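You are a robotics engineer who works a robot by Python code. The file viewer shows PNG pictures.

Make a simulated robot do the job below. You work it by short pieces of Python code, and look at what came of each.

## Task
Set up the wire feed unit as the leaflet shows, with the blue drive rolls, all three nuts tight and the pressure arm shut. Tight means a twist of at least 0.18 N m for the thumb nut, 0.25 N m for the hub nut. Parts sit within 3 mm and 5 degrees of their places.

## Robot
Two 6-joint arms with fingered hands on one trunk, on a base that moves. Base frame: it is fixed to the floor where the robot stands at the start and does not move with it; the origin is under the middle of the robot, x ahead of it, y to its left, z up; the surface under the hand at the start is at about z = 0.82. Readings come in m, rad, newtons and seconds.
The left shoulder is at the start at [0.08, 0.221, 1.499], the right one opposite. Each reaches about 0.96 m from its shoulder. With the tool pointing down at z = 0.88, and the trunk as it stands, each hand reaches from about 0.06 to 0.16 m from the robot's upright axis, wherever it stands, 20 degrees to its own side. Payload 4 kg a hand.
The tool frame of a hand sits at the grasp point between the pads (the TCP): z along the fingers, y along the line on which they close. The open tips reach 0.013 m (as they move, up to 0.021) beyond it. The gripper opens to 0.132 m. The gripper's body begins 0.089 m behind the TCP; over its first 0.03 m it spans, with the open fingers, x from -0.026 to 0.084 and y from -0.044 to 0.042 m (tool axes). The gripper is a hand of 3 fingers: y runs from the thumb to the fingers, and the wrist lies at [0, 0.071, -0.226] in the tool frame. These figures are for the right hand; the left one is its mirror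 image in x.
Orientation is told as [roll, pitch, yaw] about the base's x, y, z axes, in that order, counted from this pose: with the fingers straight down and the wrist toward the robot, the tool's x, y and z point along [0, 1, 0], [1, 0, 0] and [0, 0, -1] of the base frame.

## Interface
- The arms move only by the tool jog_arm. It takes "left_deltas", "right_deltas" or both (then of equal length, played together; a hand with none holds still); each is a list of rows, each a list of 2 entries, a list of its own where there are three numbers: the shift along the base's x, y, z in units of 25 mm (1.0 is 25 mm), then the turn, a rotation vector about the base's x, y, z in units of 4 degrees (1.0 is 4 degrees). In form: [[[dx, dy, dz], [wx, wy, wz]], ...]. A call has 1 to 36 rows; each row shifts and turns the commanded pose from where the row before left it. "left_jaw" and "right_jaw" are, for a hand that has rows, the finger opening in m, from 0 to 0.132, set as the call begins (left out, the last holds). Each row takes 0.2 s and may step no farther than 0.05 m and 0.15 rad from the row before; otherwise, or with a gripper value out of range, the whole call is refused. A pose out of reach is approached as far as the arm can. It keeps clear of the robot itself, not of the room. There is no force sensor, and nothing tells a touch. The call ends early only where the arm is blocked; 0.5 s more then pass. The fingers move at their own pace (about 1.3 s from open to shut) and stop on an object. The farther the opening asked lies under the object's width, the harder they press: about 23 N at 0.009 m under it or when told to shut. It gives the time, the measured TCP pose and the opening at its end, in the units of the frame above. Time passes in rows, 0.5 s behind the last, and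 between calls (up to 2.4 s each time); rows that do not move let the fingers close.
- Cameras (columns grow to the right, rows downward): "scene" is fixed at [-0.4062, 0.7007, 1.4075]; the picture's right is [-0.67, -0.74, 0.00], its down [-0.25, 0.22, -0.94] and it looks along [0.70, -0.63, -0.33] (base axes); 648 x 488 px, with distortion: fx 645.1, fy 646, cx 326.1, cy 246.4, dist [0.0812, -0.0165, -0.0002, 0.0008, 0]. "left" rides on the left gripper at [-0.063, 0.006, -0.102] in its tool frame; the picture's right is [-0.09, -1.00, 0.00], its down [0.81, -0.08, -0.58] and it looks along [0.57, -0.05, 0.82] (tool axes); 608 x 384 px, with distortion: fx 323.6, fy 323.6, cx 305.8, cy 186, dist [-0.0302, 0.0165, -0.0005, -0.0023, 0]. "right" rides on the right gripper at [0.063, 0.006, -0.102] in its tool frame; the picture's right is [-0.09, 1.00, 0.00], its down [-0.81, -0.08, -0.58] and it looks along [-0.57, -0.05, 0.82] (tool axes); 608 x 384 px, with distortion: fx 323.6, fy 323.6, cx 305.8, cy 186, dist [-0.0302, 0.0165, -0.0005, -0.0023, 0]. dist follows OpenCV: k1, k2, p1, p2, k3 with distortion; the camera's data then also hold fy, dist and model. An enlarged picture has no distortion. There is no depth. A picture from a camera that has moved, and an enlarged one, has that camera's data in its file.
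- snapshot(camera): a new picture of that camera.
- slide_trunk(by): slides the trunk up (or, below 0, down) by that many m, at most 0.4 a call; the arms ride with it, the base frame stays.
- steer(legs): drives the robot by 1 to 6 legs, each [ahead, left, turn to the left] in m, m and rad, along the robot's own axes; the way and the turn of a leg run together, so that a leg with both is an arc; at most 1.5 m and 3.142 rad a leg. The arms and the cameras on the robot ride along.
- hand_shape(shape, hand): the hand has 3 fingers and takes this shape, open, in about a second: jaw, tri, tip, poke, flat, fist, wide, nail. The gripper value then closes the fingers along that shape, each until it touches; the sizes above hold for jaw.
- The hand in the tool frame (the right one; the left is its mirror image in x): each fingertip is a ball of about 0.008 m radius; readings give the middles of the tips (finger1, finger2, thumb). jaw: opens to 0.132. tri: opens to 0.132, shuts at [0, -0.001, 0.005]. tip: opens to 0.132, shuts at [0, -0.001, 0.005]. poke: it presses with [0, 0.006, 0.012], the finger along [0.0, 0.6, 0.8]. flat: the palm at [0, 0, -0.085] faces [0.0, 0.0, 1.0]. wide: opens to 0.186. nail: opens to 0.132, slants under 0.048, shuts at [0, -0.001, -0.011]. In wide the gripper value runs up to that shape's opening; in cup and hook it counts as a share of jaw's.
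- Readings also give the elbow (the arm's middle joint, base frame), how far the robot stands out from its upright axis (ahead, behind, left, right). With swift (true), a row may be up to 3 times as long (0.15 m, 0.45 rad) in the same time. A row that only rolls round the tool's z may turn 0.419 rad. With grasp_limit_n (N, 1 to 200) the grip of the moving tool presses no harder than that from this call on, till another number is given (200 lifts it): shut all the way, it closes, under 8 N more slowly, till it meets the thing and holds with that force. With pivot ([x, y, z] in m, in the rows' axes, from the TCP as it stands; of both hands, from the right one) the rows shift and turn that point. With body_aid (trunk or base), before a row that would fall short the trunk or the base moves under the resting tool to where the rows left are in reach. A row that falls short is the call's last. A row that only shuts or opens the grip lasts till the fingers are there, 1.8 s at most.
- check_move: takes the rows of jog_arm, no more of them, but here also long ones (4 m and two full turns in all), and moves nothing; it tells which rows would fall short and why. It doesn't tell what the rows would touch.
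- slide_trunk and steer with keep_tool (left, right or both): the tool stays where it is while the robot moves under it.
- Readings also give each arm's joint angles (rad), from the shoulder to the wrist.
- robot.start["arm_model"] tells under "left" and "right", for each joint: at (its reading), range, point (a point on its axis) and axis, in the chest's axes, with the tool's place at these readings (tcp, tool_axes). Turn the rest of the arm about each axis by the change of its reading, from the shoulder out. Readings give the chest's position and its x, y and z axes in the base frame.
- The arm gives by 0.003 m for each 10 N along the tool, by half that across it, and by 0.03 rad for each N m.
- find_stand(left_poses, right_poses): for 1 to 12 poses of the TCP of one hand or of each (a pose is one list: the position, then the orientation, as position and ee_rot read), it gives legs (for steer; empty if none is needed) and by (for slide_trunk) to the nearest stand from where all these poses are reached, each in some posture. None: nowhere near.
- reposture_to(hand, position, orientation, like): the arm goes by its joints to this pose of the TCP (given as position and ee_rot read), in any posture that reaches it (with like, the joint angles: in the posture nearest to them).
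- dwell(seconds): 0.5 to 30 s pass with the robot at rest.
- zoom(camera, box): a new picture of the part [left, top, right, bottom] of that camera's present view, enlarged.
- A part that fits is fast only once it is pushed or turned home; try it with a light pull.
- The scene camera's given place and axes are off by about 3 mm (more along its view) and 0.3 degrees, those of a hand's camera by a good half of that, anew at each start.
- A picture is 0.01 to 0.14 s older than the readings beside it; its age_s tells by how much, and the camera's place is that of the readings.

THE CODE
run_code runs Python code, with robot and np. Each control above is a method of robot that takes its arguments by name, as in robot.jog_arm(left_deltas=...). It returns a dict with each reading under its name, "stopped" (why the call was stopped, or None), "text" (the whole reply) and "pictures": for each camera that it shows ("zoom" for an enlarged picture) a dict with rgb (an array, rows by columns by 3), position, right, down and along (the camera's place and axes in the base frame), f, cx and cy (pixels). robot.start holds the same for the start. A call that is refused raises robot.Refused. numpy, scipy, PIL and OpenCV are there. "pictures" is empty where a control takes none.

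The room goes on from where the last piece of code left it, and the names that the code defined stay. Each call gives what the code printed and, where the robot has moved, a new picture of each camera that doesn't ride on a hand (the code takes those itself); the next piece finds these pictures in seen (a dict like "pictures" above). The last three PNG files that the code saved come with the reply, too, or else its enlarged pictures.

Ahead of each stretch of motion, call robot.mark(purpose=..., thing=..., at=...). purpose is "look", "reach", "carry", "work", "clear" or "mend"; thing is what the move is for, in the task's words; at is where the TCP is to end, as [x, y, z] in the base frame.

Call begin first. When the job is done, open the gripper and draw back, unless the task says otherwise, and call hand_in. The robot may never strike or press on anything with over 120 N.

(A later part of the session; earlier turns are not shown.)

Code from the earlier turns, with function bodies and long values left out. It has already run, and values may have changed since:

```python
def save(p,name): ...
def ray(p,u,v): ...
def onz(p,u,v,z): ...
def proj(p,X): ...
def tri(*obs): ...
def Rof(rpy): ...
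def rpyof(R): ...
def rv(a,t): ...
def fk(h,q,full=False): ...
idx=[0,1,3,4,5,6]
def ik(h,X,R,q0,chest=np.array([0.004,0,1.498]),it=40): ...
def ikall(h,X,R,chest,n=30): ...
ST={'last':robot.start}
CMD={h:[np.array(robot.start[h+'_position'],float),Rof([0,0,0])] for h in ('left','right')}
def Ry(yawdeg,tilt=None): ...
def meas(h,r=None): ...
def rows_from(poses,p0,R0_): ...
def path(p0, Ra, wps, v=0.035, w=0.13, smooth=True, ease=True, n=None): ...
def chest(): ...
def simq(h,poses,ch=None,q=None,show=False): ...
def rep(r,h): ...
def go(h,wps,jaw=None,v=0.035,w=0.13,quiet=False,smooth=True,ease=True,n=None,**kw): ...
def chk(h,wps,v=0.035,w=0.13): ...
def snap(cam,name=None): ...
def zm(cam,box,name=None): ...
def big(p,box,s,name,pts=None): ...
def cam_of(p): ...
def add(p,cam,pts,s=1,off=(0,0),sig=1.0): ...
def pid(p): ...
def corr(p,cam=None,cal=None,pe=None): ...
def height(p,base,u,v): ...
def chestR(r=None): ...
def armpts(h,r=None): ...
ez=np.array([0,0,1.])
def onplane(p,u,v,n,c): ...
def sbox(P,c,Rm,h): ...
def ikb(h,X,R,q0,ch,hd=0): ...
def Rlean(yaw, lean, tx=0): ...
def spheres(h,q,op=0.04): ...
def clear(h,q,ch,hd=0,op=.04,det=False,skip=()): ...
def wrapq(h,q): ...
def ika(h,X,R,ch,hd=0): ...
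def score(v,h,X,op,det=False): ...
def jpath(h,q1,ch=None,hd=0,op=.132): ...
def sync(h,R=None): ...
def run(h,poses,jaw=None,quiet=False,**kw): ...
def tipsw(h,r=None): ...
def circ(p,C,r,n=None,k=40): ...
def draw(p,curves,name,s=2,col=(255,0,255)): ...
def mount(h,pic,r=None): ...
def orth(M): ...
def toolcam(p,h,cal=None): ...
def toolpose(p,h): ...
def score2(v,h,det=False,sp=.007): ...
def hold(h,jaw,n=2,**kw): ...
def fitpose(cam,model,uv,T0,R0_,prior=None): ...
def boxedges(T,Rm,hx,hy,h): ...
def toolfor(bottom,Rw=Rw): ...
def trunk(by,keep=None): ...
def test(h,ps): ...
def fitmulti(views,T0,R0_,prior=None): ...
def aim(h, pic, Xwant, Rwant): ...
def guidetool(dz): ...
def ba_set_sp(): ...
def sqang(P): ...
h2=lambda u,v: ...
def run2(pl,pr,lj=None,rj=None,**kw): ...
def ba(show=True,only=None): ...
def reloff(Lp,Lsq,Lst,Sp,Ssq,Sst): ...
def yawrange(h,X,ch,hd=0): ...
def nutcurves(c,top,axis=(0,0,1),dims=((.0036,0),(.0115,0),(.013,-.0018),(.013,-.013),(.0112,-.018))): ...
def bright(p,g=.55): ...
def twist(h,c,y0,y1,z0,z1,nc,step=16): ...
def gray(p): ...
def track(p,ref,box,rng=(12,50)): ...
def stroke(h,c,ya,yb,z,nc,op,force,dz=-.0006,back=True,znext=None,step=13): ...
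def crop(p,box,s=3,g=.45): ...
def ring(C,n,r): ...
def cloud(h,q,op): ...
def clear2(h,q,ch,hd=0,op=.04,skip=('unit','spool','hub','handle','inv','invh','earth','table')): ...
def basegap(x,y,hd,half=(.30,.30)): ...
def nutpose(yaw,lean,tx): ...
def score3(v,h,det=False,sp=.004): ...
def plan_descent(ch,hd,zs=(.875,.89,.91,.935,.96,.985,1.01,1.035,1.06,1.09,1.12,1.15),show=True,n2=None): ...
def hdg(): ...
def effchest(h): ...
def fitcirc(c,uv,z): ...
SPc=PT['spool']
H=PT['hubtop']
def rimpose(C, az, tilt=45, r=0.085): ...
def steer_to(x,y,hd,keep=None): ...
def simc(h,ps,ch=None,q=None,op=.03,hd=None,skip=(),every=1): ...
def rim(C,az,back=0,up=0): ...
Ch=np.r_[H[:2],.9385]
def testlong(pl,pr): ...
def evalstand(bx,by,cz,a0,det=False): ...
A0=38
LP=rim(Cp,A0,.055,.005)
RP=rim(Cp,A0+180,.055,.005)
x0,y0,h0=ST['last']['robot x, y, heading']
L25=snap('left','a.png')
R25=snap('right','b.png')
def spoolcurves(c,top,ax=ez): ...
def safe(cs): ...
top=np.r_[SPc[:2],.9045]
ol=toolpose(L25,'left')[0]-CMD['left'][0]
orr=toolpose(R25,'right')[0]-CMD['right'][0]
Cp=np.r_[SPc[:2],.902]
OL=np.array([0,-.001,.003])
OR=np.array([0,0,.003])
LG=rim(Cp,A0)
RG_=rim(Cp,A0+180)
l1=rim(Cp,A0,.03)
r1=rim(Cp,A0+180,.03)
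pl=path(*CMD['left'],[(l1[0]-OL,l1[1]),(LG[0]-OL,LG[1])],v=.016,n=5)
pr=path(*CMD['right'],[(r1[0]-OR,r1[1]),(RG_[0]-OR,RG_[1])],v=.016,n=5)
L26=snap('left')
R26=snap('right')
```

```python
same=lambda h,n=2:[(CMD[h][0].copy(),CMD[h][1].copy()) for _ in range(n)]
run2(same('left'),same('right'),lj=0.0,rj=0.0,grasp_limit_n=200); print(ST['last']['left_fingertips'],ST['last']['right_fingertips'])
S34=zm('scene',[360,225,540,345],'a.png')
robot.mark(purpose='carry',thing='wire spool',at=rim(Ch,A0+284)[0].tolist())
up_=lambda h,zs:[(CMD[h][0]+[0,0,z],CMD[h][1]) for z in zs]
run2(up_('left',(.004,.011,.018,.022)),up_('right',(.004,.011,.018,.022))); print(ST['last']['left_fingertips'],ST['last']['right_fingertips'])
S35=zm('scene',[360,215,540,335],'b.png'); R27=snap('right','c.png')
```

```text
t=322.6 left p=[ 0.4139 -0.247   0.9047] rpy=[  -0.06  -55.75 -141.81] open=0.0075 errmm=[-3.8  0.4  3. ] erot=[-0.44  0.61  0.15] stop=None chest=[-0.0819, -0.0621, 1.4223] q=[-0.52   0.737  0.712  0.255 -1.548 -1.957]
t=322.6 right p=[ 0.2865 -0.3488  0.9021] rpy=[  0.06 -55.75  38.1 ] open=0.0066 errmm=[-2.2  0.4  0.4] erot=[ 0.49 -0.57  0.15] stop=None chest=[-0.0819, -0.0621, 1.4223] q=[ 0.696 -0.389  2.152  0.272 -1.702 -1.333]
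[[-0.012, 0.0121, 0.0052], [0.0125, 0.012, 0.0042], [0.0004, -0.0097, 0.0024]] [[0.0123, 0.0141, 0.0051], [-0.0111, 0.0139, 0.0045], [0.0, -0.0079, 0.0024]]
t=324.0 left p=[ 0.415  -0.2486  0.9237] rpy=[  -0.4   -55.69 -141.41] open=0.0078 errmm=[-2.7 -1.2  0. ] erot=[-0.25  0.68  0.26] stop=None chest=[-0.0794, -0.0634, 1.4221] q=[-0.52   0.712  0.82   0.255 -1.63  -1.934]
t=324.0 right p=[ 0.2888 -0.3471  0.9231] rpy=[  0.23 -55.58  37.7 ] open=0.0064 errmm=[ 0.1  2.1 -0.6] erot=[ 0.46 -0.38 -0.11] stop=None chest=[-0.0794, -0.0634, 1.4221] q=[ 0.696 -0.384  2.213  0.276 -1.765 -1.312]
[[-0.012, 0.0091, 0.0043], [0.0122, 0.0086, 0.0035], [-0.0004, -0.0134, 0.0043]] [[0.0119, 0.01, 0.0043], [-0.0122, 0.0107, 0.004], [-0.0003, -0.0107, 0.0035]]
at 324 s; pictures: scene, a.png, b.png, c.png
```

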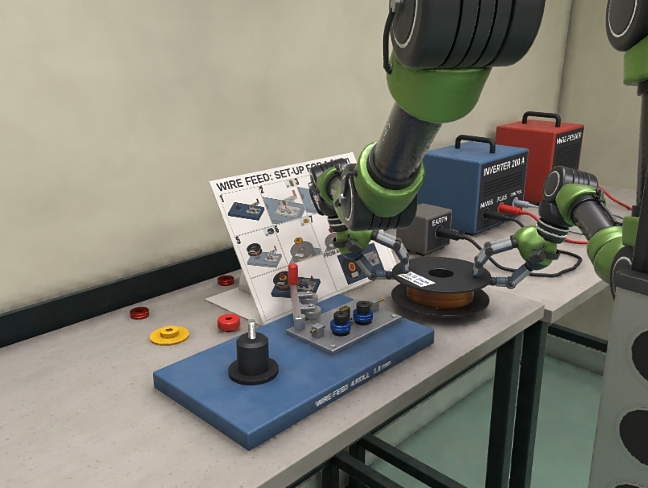

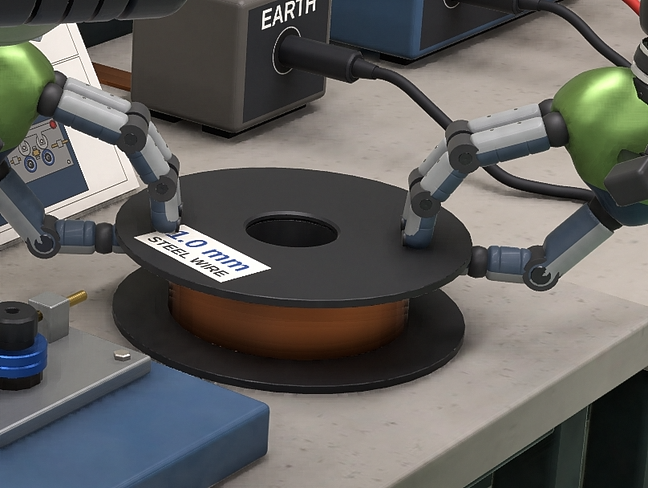

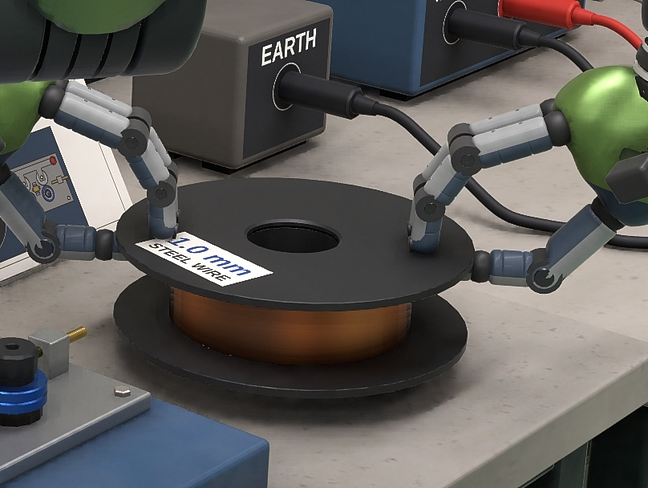

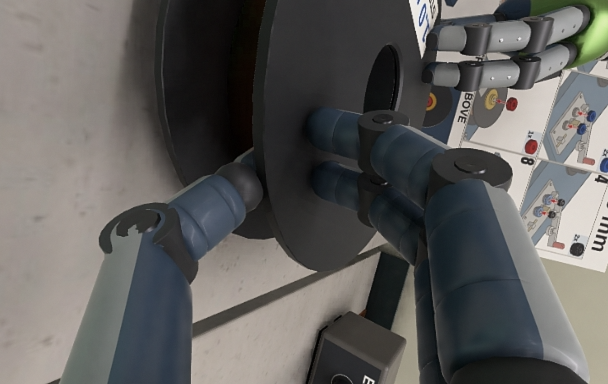

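```python
trunk(.125); print(ST['last']['left_fingertips'],ST['last']['right_fingertips'])
def rigid(c0,c1,dyaw,n,bulge=(0,0,0)):
    t=np.arange(1,n+1)/n; s=(1-np.cos(np.pi*t))/2*.6+t*.4; out={}
    for h in('left','right'):
        p,R=CMD[h]; out[h]=[]
        for a in s:
            Q=rv(ez,np.radians(dyaw)*a); out[h].append((c0+(c1-c0)*a+np.array(bulge)*np.sin(np.pi*a)+Q@(p-c0),Q@R))
    return out['left'],out['right']
c0=np.r_[SPc[:2],1.04]; c1=np.r_[H[:2],1.04]
pl,pr=rigid(c0,c1,104,26,bulge=(.02,0,0)); testlong(pl,pr)
simc('left',pl,every=5,op=.01);simc('right',pr,every=5,op=.01)
S36=zm('scene',[340,160,540,310],'a.png')
```

```text
trunk [-0.079, -0.0639, 1.5468] None
[[-0.012, 0.0091, 0.0043], [0.0122, 0.0086, 0.0035], [-0.0004, -0.0134, 0.0043]] [[0.0119, 0.01, 0.0043], [-0.0122, 0.0107, 0.004], [-0.0003, -0.0107, 0.0035]]
every row is in reach
[ 0.417 -0.237  1.049] [-0.5   0.68  0.89  0.25 -1.66 -1.92] m 0.35 e 0.0 [(0.1175, 'spool', 'f2'), (0.1182, 'leaf', 'palm')]
[ 0.408 -0.15   1.049] [-0.35  0.4   1.35  0.26 -1.81 -1.75] m 0.2 e 0.0 [(0.0797, 'handle', 'f1'), (0.1124, 'unit', 'f2')]
[ 0.384 -0.028  1.049] [-0.09  0.09  1.77  0.27 -1.88 -1.57] m 0.13 e 0.0 [(0.1034, 'hub', 'f1'), (0.1114, 'handle', 'f2')]
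[0.344 0.092 1.049] [ 0.26 -0.17  2.05  0.27 -1.86 -1.45] m 0.14 e 0.0 [(0.0378, 'hub', 'knuckle'), (0.1124, 'unit', 'f2')]
[0.304 0.181 1.049] [ 0.59 -0.33  2.19  0.27 -1.82 -1.4 ] m 0.18 e 0.0 [(0.0453, 'hub', 'tip'), (0.1124, 'unit', 'f2')]
[0.282 0.229 1.049] [ 0.79 -0.39  2.23  0.26 -1.8  -1.37] m 0.21 e 0.0 [(0.0654, 'hub', 'tip'), (0.1124, 'unit', 'f2')]
[ 0.291 -0.343  1.049] [ 0.66 -0.37  2.21  0.26 -1.78 -1.31] m 0.22 e 0.0 [(0.1174, 'spool', 'f2'), (0.1926, 'table', 'f1')]
[ 0.316 -0.286  1.049] [ 0.44 -0.29  2.15  0.27 -1.82 -1.36] m 0.19 e 0.0 [(0.1174, 'spool', 'f2'), (0.1782, 'unit', 'tip')]
[ 0.355 -0.189  1.049] [ 0.12 -0.1   1.98  0.27 -1.86 -1.44] m 0.15 e 0.0 [(0.1178, 'spool', 'knuckle'), (0.1243, 'unit', 'tip')]
[ 0.39  -0.066  1.049] [-0.2   0.18  1.66  0.27 -1.85 -1.59] m 0.15 e 0.0 [(0.1124, 'unit', 'f2'), (0.1147, 'handle', 'f2')]
[0.407 0.053 1.049] [-0.44  0.48  1.21  0.26 -1.76 -1.78] m 0.25 e 0.0 [(0.0639, 'handle', 'knuckle'), (0.0998, 'hub', 'tip')]
[0.412 0.128 1.049] [-0.56  0.76  0.73  0.25 -1.59 -1.94] m 0.42 e 0.0 [(0.0552, 'hub', 'tip'), (0.1093, 'handle', 'f1')]
at 326 s; pictures: scene, a.png
```

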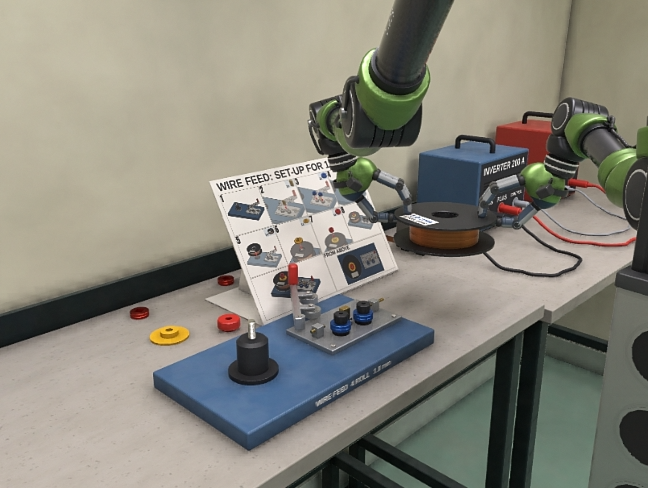

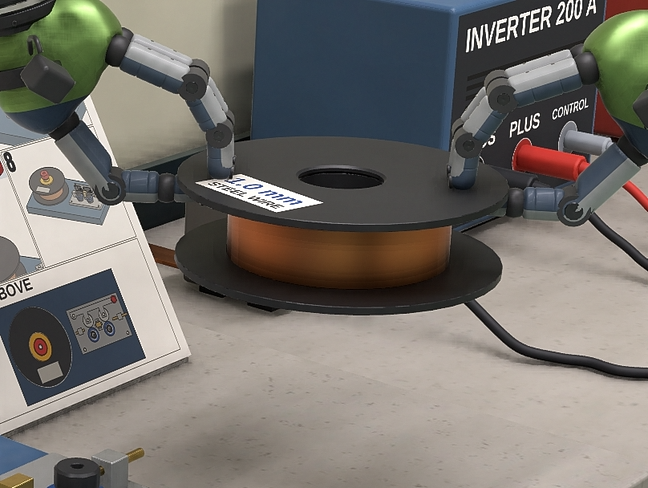

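```python
zt=height(corr(S36,'scene'),SPc,341,177); print(zt); assert zt[2]>1.038
run2(pl,pr); print(ST['last']['left_fingertips'],ST['last']['right_fingertips'])
S37=zm('scene',[150,215,360,390],'a.png'); L28=snap('left','b.png'); R28=snap('right','c.png')
```

```text
[ 0.3529 -0.2991  1.046 ]
t=331.6 left p=[0.2811 0.2302 1.0498] rpy=[ -0.17 -55.35 -37.87] open=0.0078 errmm=[-0.9  1.3  1.1] erot=[-0.29 -0.21 -0.01] stop=None chest=[-0.0792, -0.0571, 1.5467] q=[ 0.792 -0.401  2.232  0.274 -1.785 -1.375]
t=331.6 right p=[0.4095 0.1314 1.0471] rpy=[  0.17 -56.15 141.58] open=0.007 errmm=[-2.5  3.  -1.6] erot=[ 0.63  0.96 -0.28] stop=None chest=[-0.0792, -0.0571, 1.5467] q=[-0.562  0.738  0.766  0.264 -1.602 -1.936]
[[-0.012, 0.0091, 0.0043], [0.0122, 0.0086, 0.0035], [0.0005, -0.0121, 0.0035]] [[0.0119, 0.01, 0.0043], [-0.0122, 0.0107, 0.004], [-0.0003, -0.0107, 0.0035]]
at 332 s; pictures: scene, a.png, b.png, c.png
```

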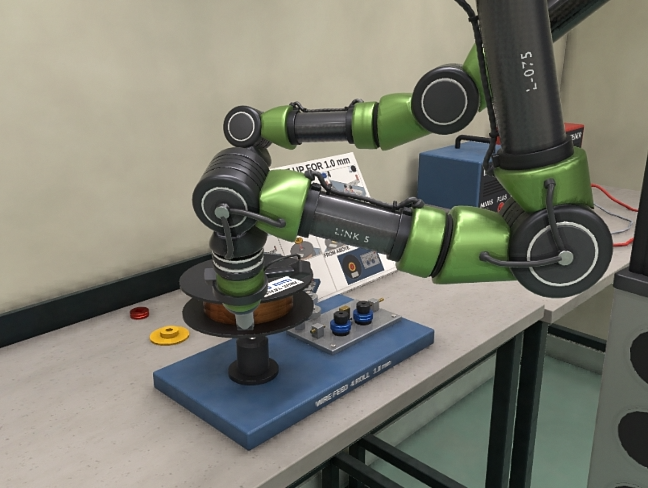

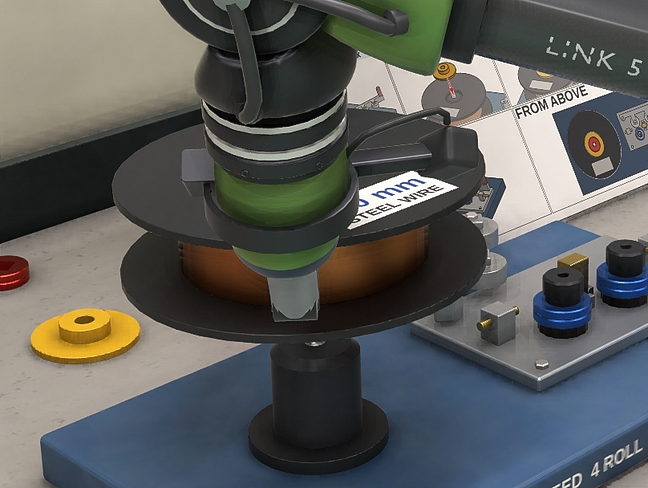

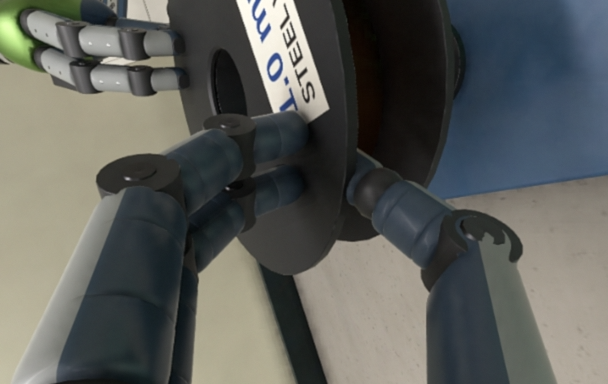

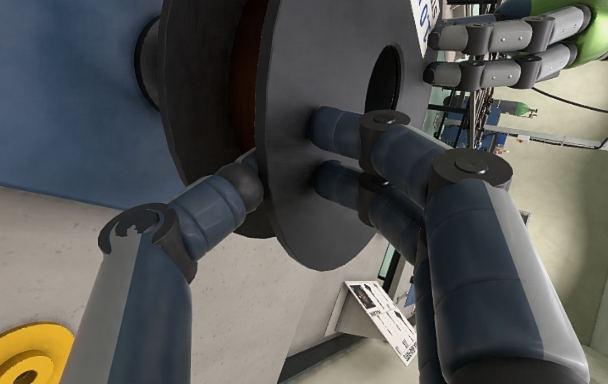

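```python
top=np.r_[H[:2],1.046]
def hubc(c): return [circ(c,np.r_[H[:2],.886],.04,ez),circ(c,np.r_[H[:2],.9345],.025,ez)]
for p,cam,n in((S37,'scene','a.png'),(L28,'left','b.png'),(R28,'right','c.png')):
    c=corr(p,cam); draw(bright(p,.65),safe(spoolcurves(c,top)+[circ(c,top-ez*.055,.1,ez,k=80)]+hubc(c)),n)
```

```text
at 332 s; pictures: a.png, b.png, c.png
```

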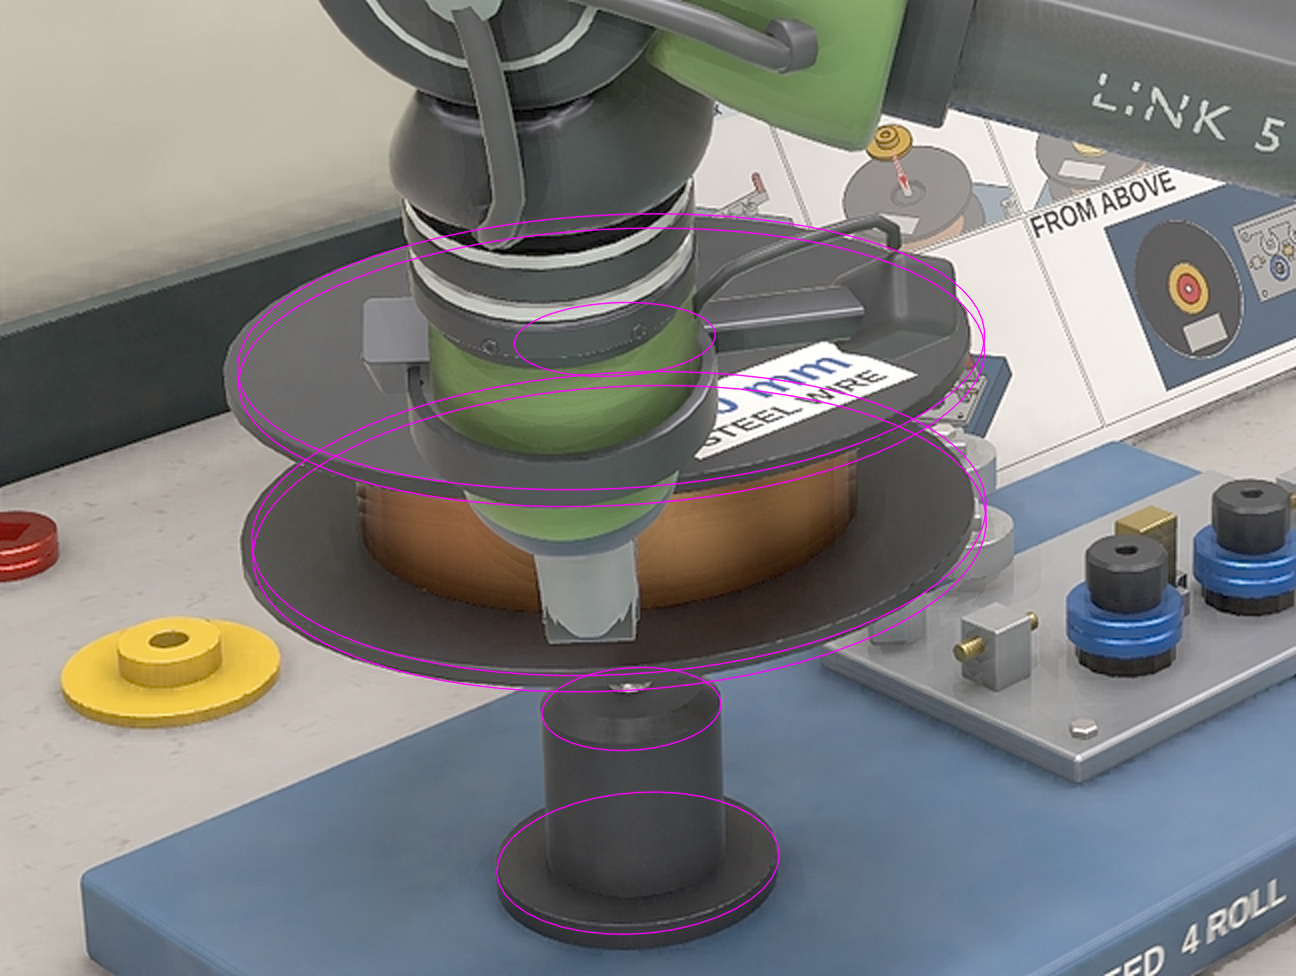

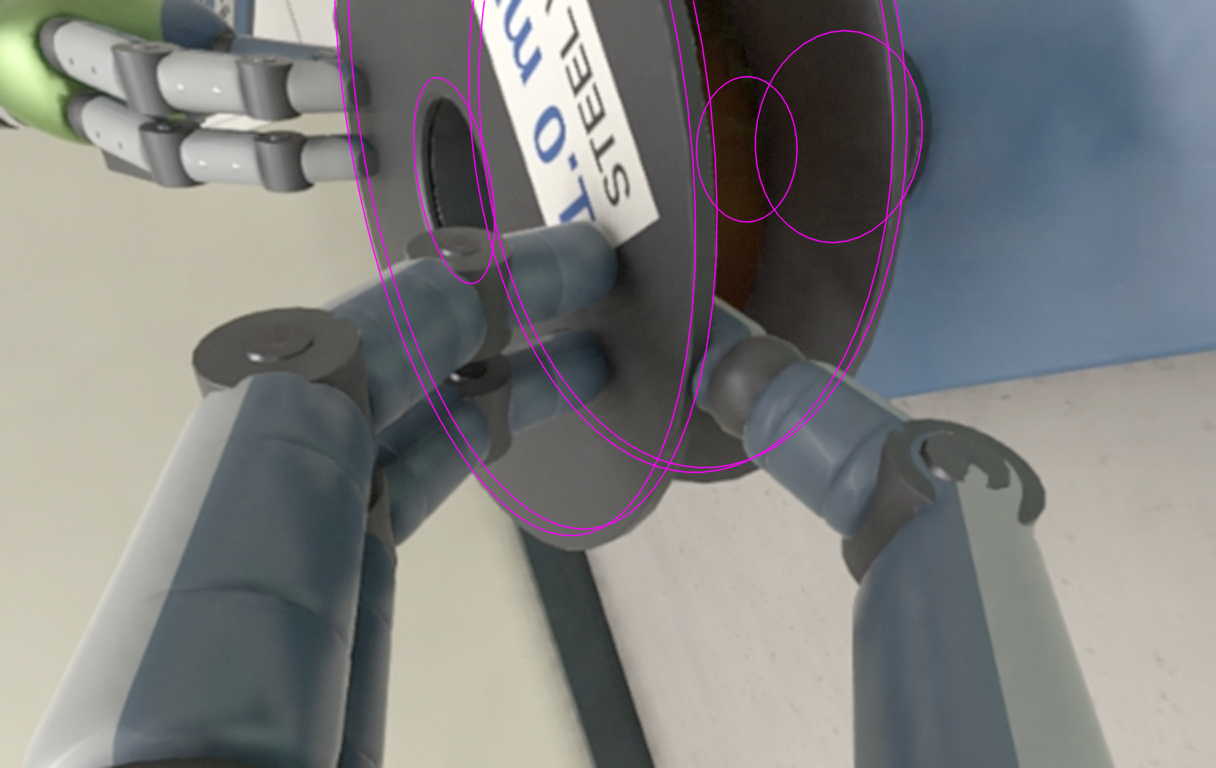

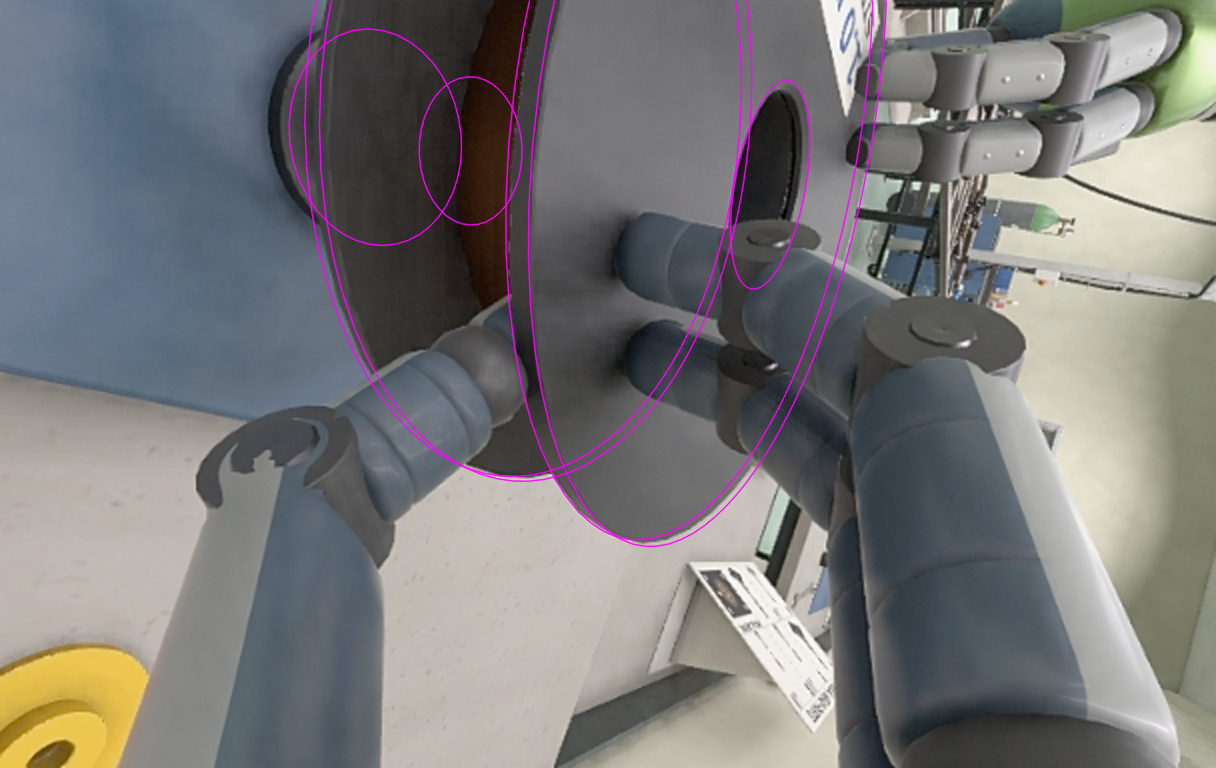

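```python
d=np.array([-.0026,-.0028,0])
sh=lambda h,ds:[(CMD[h][0]+x,CMD[h][1]) for x in ds]
run2(sh('left',[d*.6,d]),sh('right',[d*.6,d]))
trunk(-.053); rep(ST['last'],'left'); rep(ST['last'],'right')
S38=zm('scene',[150,240,360,400]); L29=snap('left'); top=np.r_[H[:2],.993]
for p,cam,n in((S38,'scene','a.png'),(L29,'left','b.png')):
    c=corr(p,cam); draw(bright(p,.65),safe(spoolcurves(c,top)+[circ(c,top-ez*.055,.1,ez,k=80)]+hubc(c)),n)
```

```text
t=332.4 left p=[0.2797 0.2286 1.0492] rpy=[ -0.06 -55.41 -37.87] open=0.0078 errmm=[0.3 2.5 0.5] erot=[-0.27 -0.3   0.08] stop=None chest=[-0.0802, -0.0584, 1.5454] q=[ 0.792 -0.412  2.238  0.274 -1.778 -1.375]
t=332.4 right p=[0.406  0.1287 1.0472] rpy=[  0.06 -56.21 141.75] open=0.0066 errmm=[-3.4  3.1 -1.5] erot=[ 0.72  0.97 -0.2 ] stop=None chest=[-0.0802, -0.0584, 1.5454] q=[-0.56   0.728  0.787  0.264 -1.613 -1.936]
trunk [-0.0793, -0.0578, 1.4954] None
t=333.6 left p=[0.2783 0.2283 0.9974] rpy=[ -0.17 -55.46 -37.93] open=0.0079 errmm=[-1.1  2.2  1.7] erot=[-0.36 -0.3  -0.07] stop=None chest=[-0.0793, -0.0578, 1.4954] q=[ 0.792 -0.414  2.234  0.276 -1.773 -1.377]
t=333.6 right p=[0.4071 0.1285 0.9954] rpy=[  0.   -56.15 141.75] open=0.0064 errmm=[-2.3  2.9 -0.3] erot=[ 0.71  0.9  -0.25] stop=None chest=[-0.0793, -0.0578, 1.4954] q=[-0.56   0.728  0.785  0.262 -1.611 -1.936]
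at 334 s; pictures: scene, a.png, b.png
```

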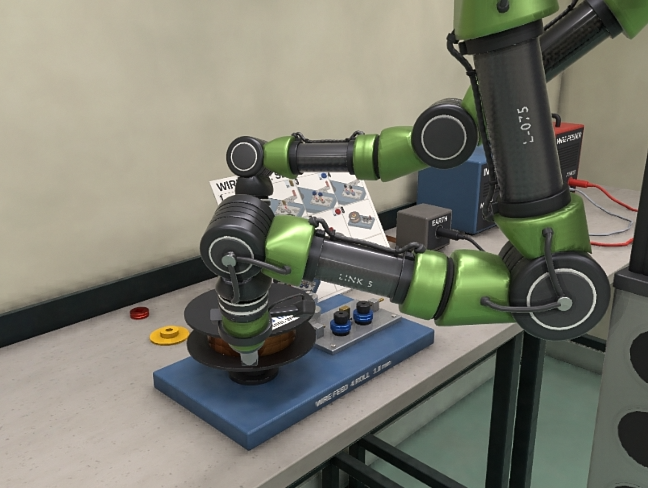

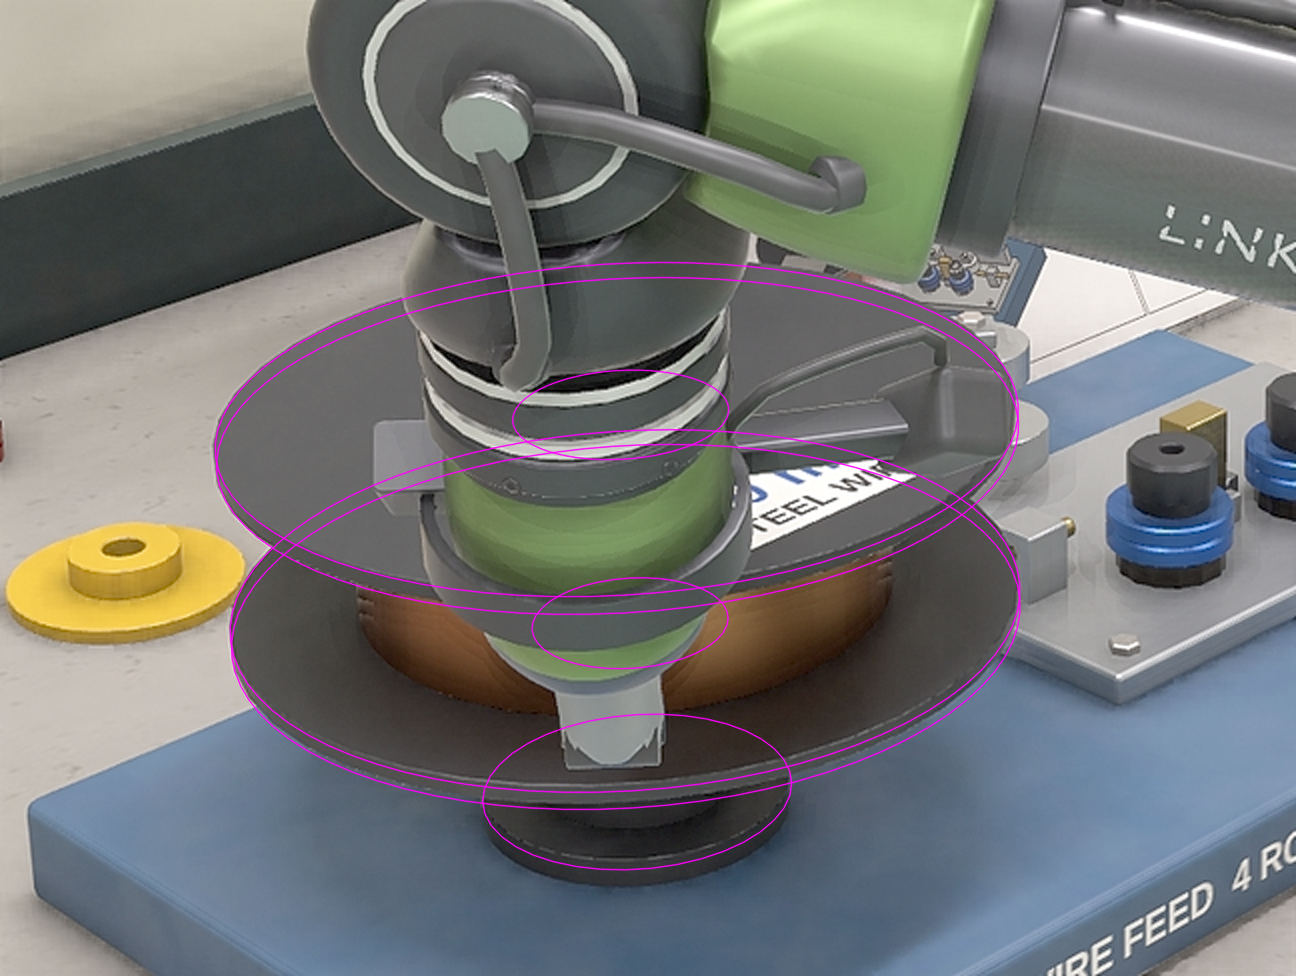

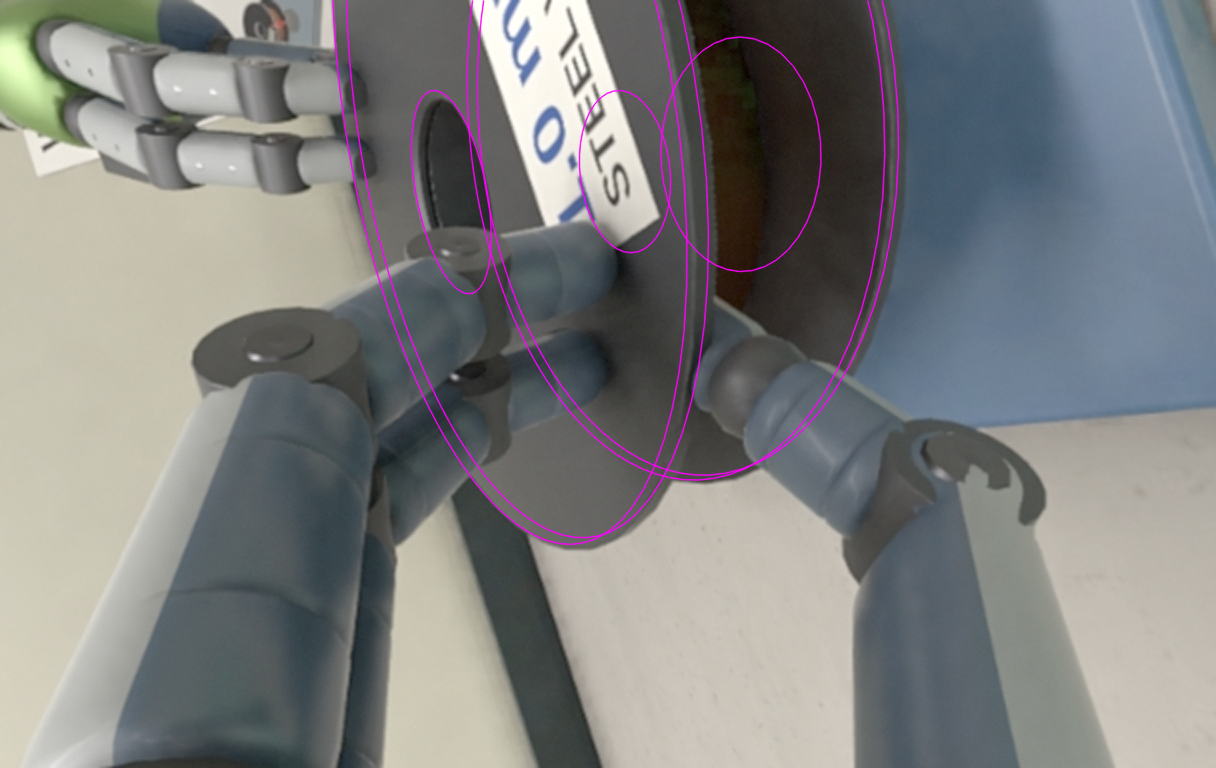

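```python
trunk(-.02); rep(ST['last'],'left'); rep(ST['last'],'right'); print(ST['last']['left_fingertips'],ST['last']['right_fingertips'])
ez_=[meas(h)[0][2]-CMD[h][0][2] for h in('left','right')]
if max(ez_)<.0045:
    trunk(-.033); rep(ST['last'],'left'); rep(ST['last'],'right'); print(ST['last']['left_fingertips'],ST['last']['right_fingertips'])
S39=zm('scene',[150,260,360,420]); top=np.r_[H[:2],.943]; c=corr(S39,'scene')
draw(bright(S39,.65),safe(spoolcurves(c,top)+[circ(c,top-ez*.055,.1,ez,k=80)]),'a.png'); L30=snap('left','b.png')
```

```text
trunk [-0.0785, -0.0605, 1.477] None
t=334.7 left p=[0.2781 0.2268 0.977 ] rpy=[  0.06 -55.52 -38.22] open=0.0079 errmm=[-1.3  0.7  1.3] erot=[-0.29 -0.43 -0.17] stop=None chest=[-0.0785, -0.0605, 1.477] q=[ 0.789 -0.417  2.229  0.276 -1.763 -1.377]
t=334.7 right p=[0.4096 0.1279 0.976 ] rpy=[ -0.17 -56.15 142.04] open=0.0062 errmm=[0.2 2.3 0.3] erot=[ 0.78  0.85 -0.11] stop=None chest=[-0.0785, -0.0605, 1.477] q=[-0.56   0.733  0.773  0.26  -1.602 -1.939]
[[-0.012, 0.0091, 0.0043], [0.0118, 0.0079, 0.0035], [0.0006, -0.0123, 0.0039]] [[0.0118, 0.0108, 0.0049], [-0.0119, 0.011, 0.0037], [0.0001, -0.0096, 0.0026]]
trunk [-0.0783, -0.0589, 1.4407] None
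t=335.6 left p=[0.2797 0.2263 0.9447] rpy=[  0.4  -55.58 -38.39] open=0.0079 errmm=[0.3 0.2 2. ] erot=[-0.18 -0.59 -0.06] stop=None chest=[-0.0783, -0.0589, 1.4407] q=[ 0.791 -0.415  2.239  0.278 -1.772 -1.375]
t=335.6 right p=[0.4092 0.129  0.944 ] rpy=[ -0.17 -55.92 142.09] open=0.0062 errmm=[-0.2  3.4  1.3] erot=[ 0.64  0.67 -0.05] stop=None chest=[-0.0783, -0.0589, 1.4407] q=[-0.56   0.726  0.796  0.26  -1.616 -1.934]
[[-0.012, 0.0091, 0.0043], [0.0118, 0.0079, 0.0035], [0.0006, -0.0123, 0.0039]] [[0.0118, 0.0108, 0.0049], [-0.0119, 0.011, 0.0037], [0.0001, -0.0096, 0.0026]]
at 336 s; pictures: scene, a.png, b.png
```

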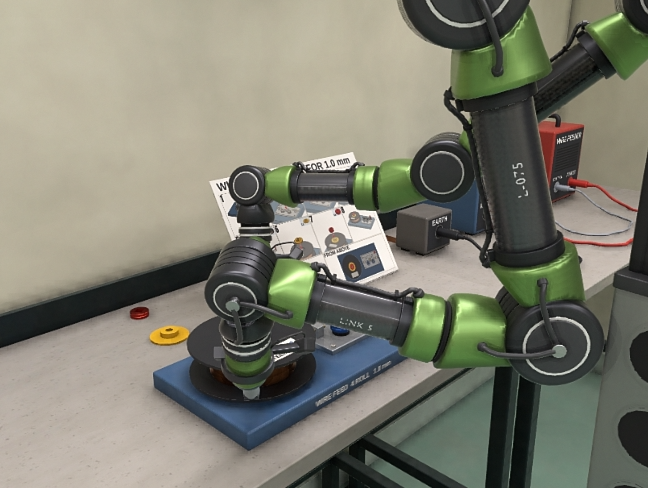

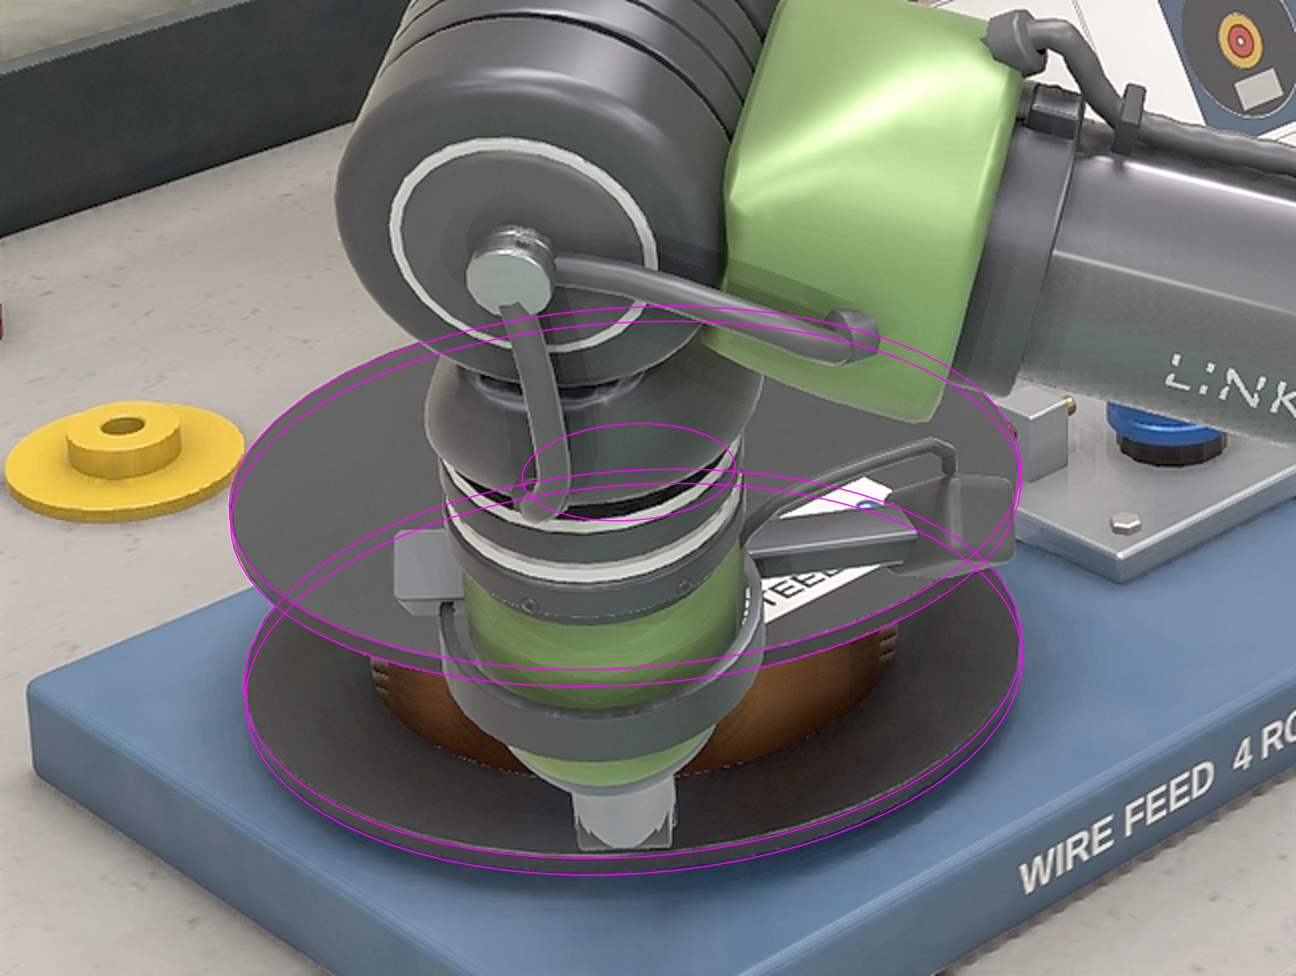

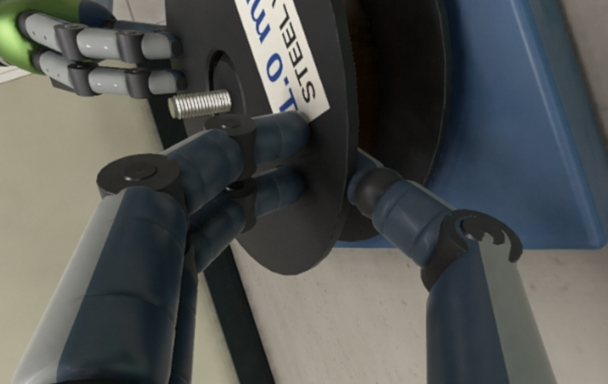

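```python
bx,by=chest()[:2]
print(' '*18+''.join(str(i//3%10) if i%3==0 else ' ' for i in range(36)))
for cz in(1.44,1.47,1.49,1.505,1.52,1.55):
    for h in('right','left'): print(f'{h:5s} {cz:5.3f} hub   ',yawrange(h,np.r_[H[:2],.98],[bx,by,cz],hdg()))
    print(f'left  {cz:5.3f} wash  ',yawrange('left',[.601,.188,.868],[bx,by,cz],hdg()))
for yaw in range(0,100,15): print(yaw,ika('right',np.r_[H[:2],.98],Ry(yaw),np.array([bx,by,1.505]),hdg())[0][idx].round(2))
```

```text
0  1  2  3  4  5  6  7  8  9  0  1  
right 1.440 hub    5555555555555OOOOOOOOOO66OOOOOOOOO55
left  1.440 hub    55555555555OOOOOOO66OOOOOOO555555555
left  1.440 wash   .......OOOOOOOOOOO6OOOOOOOOOOO......
right 1.470 hub    555555555555OOOOOOOOOOO66OOOOOOOOOO5
left  1.470 hub    5555555555OOOOOOOO66OOOOOOO555555555
left  1.470 wash   .........OOOOOOOOO6OOOOOOOOOO.......
right 1.490 hub    555555555555OOOOOOOOOOO66OOOOOOOOOOO
left  1.490 hub    5555555555OOOOOOOO66OOOOOOOO55555555
left  1.490 wash   ..........OOOOOOOO6OOOOOOOO.........
right 1.505 hub    O5555555555OOOOOOOOOOOO66OOOOOOOOOOO
left  1.505 hub    5555555555OOOOOOOO66OOOOOOOO55555555
left  1.505 wash   ...........OOOOOOO6OOOOOOOO.........
right 1.520 hub    OOOO...OOOOOOOOOOOOOOOO66OOOOOOOOOOO
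left  1.520 hub    555555555OOOOOOOOO66OOOOOOOO55555555
left  1.520 wash   ............OOOOOO6OOOOOOO..........
right 1.550 hub    O.........OOOOOOOOOOOOO6OOOOOOOOOOOO
left  1.550 hub    555555555OOOOOOOOO6OOOOOOOOOO5555555
left  1.550 wash   ..............OOOO6OOOOO............
0 [-0.84  0.76  0.76  0.54 -1.98  0.92]
15 [-0.86  0.83  0.63  0.41 -2.03  0.66]
30 [-0.89  0.89  0.51  0.25 -2.05  0.39]
45 [-0.92  0.93  0.43  0.08 -2.05  0.13]
60 [-0.95  0.93  0.43 -0.08 -2.05 -0.13]
75 [-0.97  0.89  0.51 -0.25 -2.05 -0.4 ]
90 [-1.    0.83  0.63 -0.41 -2.03 -0.66]
at 336 s; pictures: none, as the robot has not moved
```

```python
import inspect
p=snap('scene','s.png'); pl_=snap('left','l.png'); pr_=snap('right','r.png')
def back_path(h,b,n,up=0):
    P,R=CMD[h]
    return [(P-R@np.array([0,0,b*(i+1)/n])+np.array([0,0,up*((i+1)/n)**2]),R) for i in range(n)]
for b in (0.045,0.055):
    pl=back_path('left',b,3); pr=back_path('right',b,3)
    print(b, testlong(pl,pr))
print(test('left',back_path('left',0.05,3)))
print(test('right',back_path('right',0.05,3)))
```

```text
left hand would fall short: row 1, 2, 3 (row 1: the arm would meet the robot's body; short by 0.012 m and 0.0 rad; another posture of the arm reaches the last pose; with body_aid the robot looks for a place from which the rows are in reach)
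0.045 None
left hand would fall short: row 1, 2, 3 (row 1: the arm would meet the robot's body; short by 0.015 m and 0.0 rad; another posture of the arm reaches the last pose; with body_aid the robot looks for a place from which the rows are in reach)
0.055 None
3 left hand would fall short: row 1, 2, 3 (row 1: the arm would meet the robot's body; short by 0.014 m and 0.0 rad; another posture of the arm reaches the last pose; with body_aid the robot looks for a place from which the rows are in reach)
None
3 every row is in reach
None
at 336 s; pictures: scene, s.png, l.png, r.png
```

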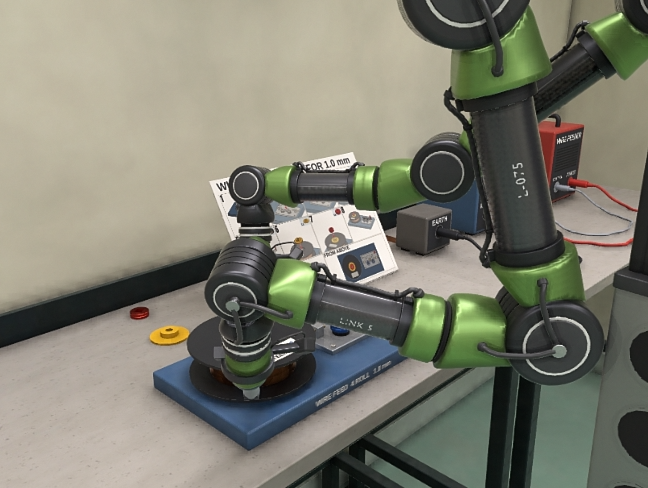

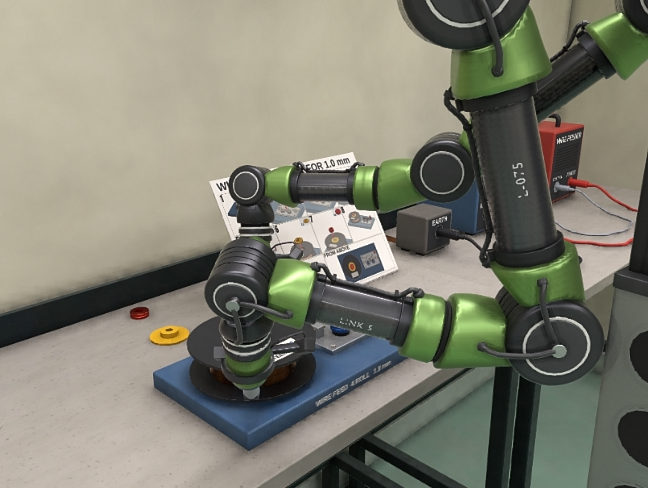

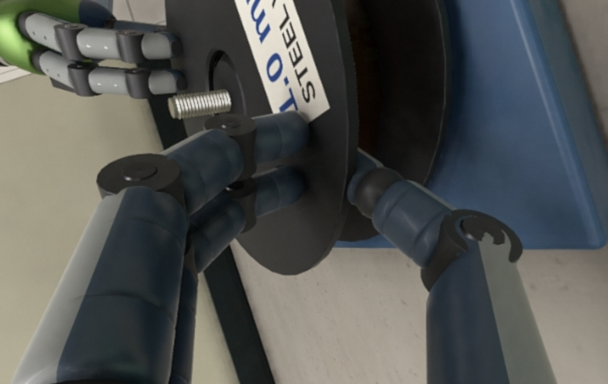

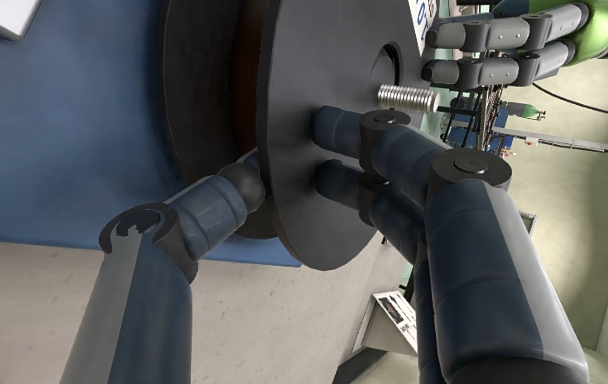

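```python
print(rim(H,142,0,0), rim(H,322,0,0))
import math
P,R=CMD['left']
def azv(a): return np.array([np.cos(np.radians(a)),np.sin(np.radians(a)),0])
for az in (142,120,100,90):
  for dyaw in (0,-6,-12):
    for (out,up) in ((0.04,0.028),):
        ps=[(P+azv(az)*out*(i+1)/4+np.array([0,0,up*(i+1)/4]), rv(np.array([0,0,np.radians(dyaw)*(i+1)/4]))@R if False else None) for i in range(4)]
        from scipy.spatial.transform import Rotation as Rot
        ps=[(P+azv(az)*out*(i+1)/4+np.array([0,0,up*(i+1)/4]), Rot.from_rotvec([0,0,np.radians(dyaw)*(i+1)/4]).as_matrix()@R) for i in range(4)]
        print(az,dyaw,end=' ')
        test('left',ps)
```

```text
(array([0.283 , 0.2292, 0.974 ]), array([[ 0.6157,  0.452 ,  0.6455],
       [ 0.788 , -0.3531, -0.5043],
       [ 0.    ,  0.8192, -0.5736]])) (array([0.412 , 0.1284, 0.974 ]), array([[-0.6157, -0.452 , -0.6455],
       [-0.788 ,  0.3531,  0.5043],
       [ 0.    ,  0.8192, -0.5736]]))
142 0 4 left hand would fall short: row 1, 2, 3, 4 (row 1: the arm would meet the robot's body; short by 0.009 m and 0.0 rad; another posture of the arm reaches the last pose; with body_aid the robot looks for a place from which the rows are in reach)
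142 -6 4 every row is in reach
142 -12 4 every row is in reach
120 0 4 every row is in reach
120 -6 4 every row is in reach
120 -12 4 every row is in reach
100 0 4 every row is in reach
100 -6 4 every row is in reach
100 -12 4 every row is in reach
90 0 4 every row is in reach
90 -6 4 every row is in reach
90 -12 4 every row is in reach
at 336 s; pictures: scene
```

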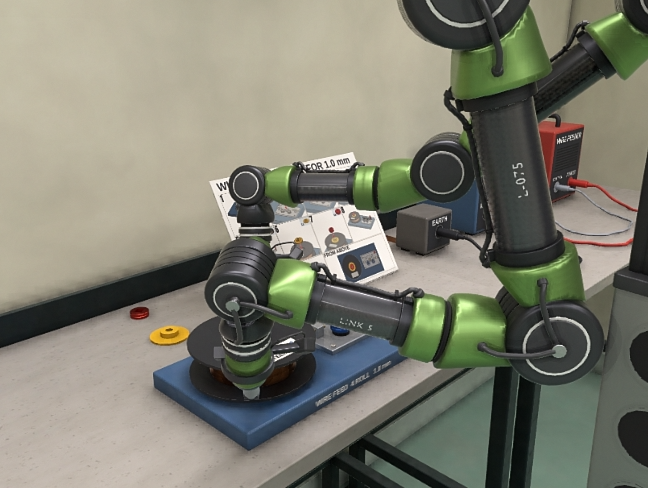

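```python
from scipy.spatial.transform import Rotation as Rot
def Rz(d): return Rot.from_rotvec([0,0,np.radians(d)]).as_matrix()
PL,RL=CMD['left']; PR,RR=CMD['right']
fr=[0,0,0,0.15,0.42,0.75,1.0]
pl=[(PL+azv(132)*0.048*f+np.array([0,0,0.030*f**1.3]), Rz(-9*f)@RL) for f in fr]
pr=[(PR+azv(322)*0.046*f+np.array([0,0,0.032*f**1.3]), RR) for f in fr]
testlong(pl,pr)
robot.mark(purpose='clear',thing='spool',at=[float(v) for v in pl[-1][0]])
r=run2(pl,pr,0.046,0.046)
snap('left','l.png'); snap('right','r.png')
```

```text
every row is in reach
t=339.5 left p=[0.2448 0.262  0.973 ] rpy=[ -0.06 -54.72 -46.93] open=0.0452 errmm=[-2.5  0.2  0.3] erot=[0.18 0.22 0.03] stop=None chest=[-0.0809, -0.0594, 1.4409] q=[ 0.972 -0.312  2.258  0.276 -1.983 -1.669]
t=339.5 right p=[0.4437 0.099  0.9755] rpy=[ -0.23 -55.18 142.09] open=0.0464 errmm=[-2.   1.7  0.8] erot=[ 0.21  0.06 -0.09] stop=None chest=[-0.0809, -0.0594, 1.4409] q=[-0.494  0.791  0.773  0.243 -1.669 -1.99 ]
at 340 s; pictures: scene, l.png, r.png
```

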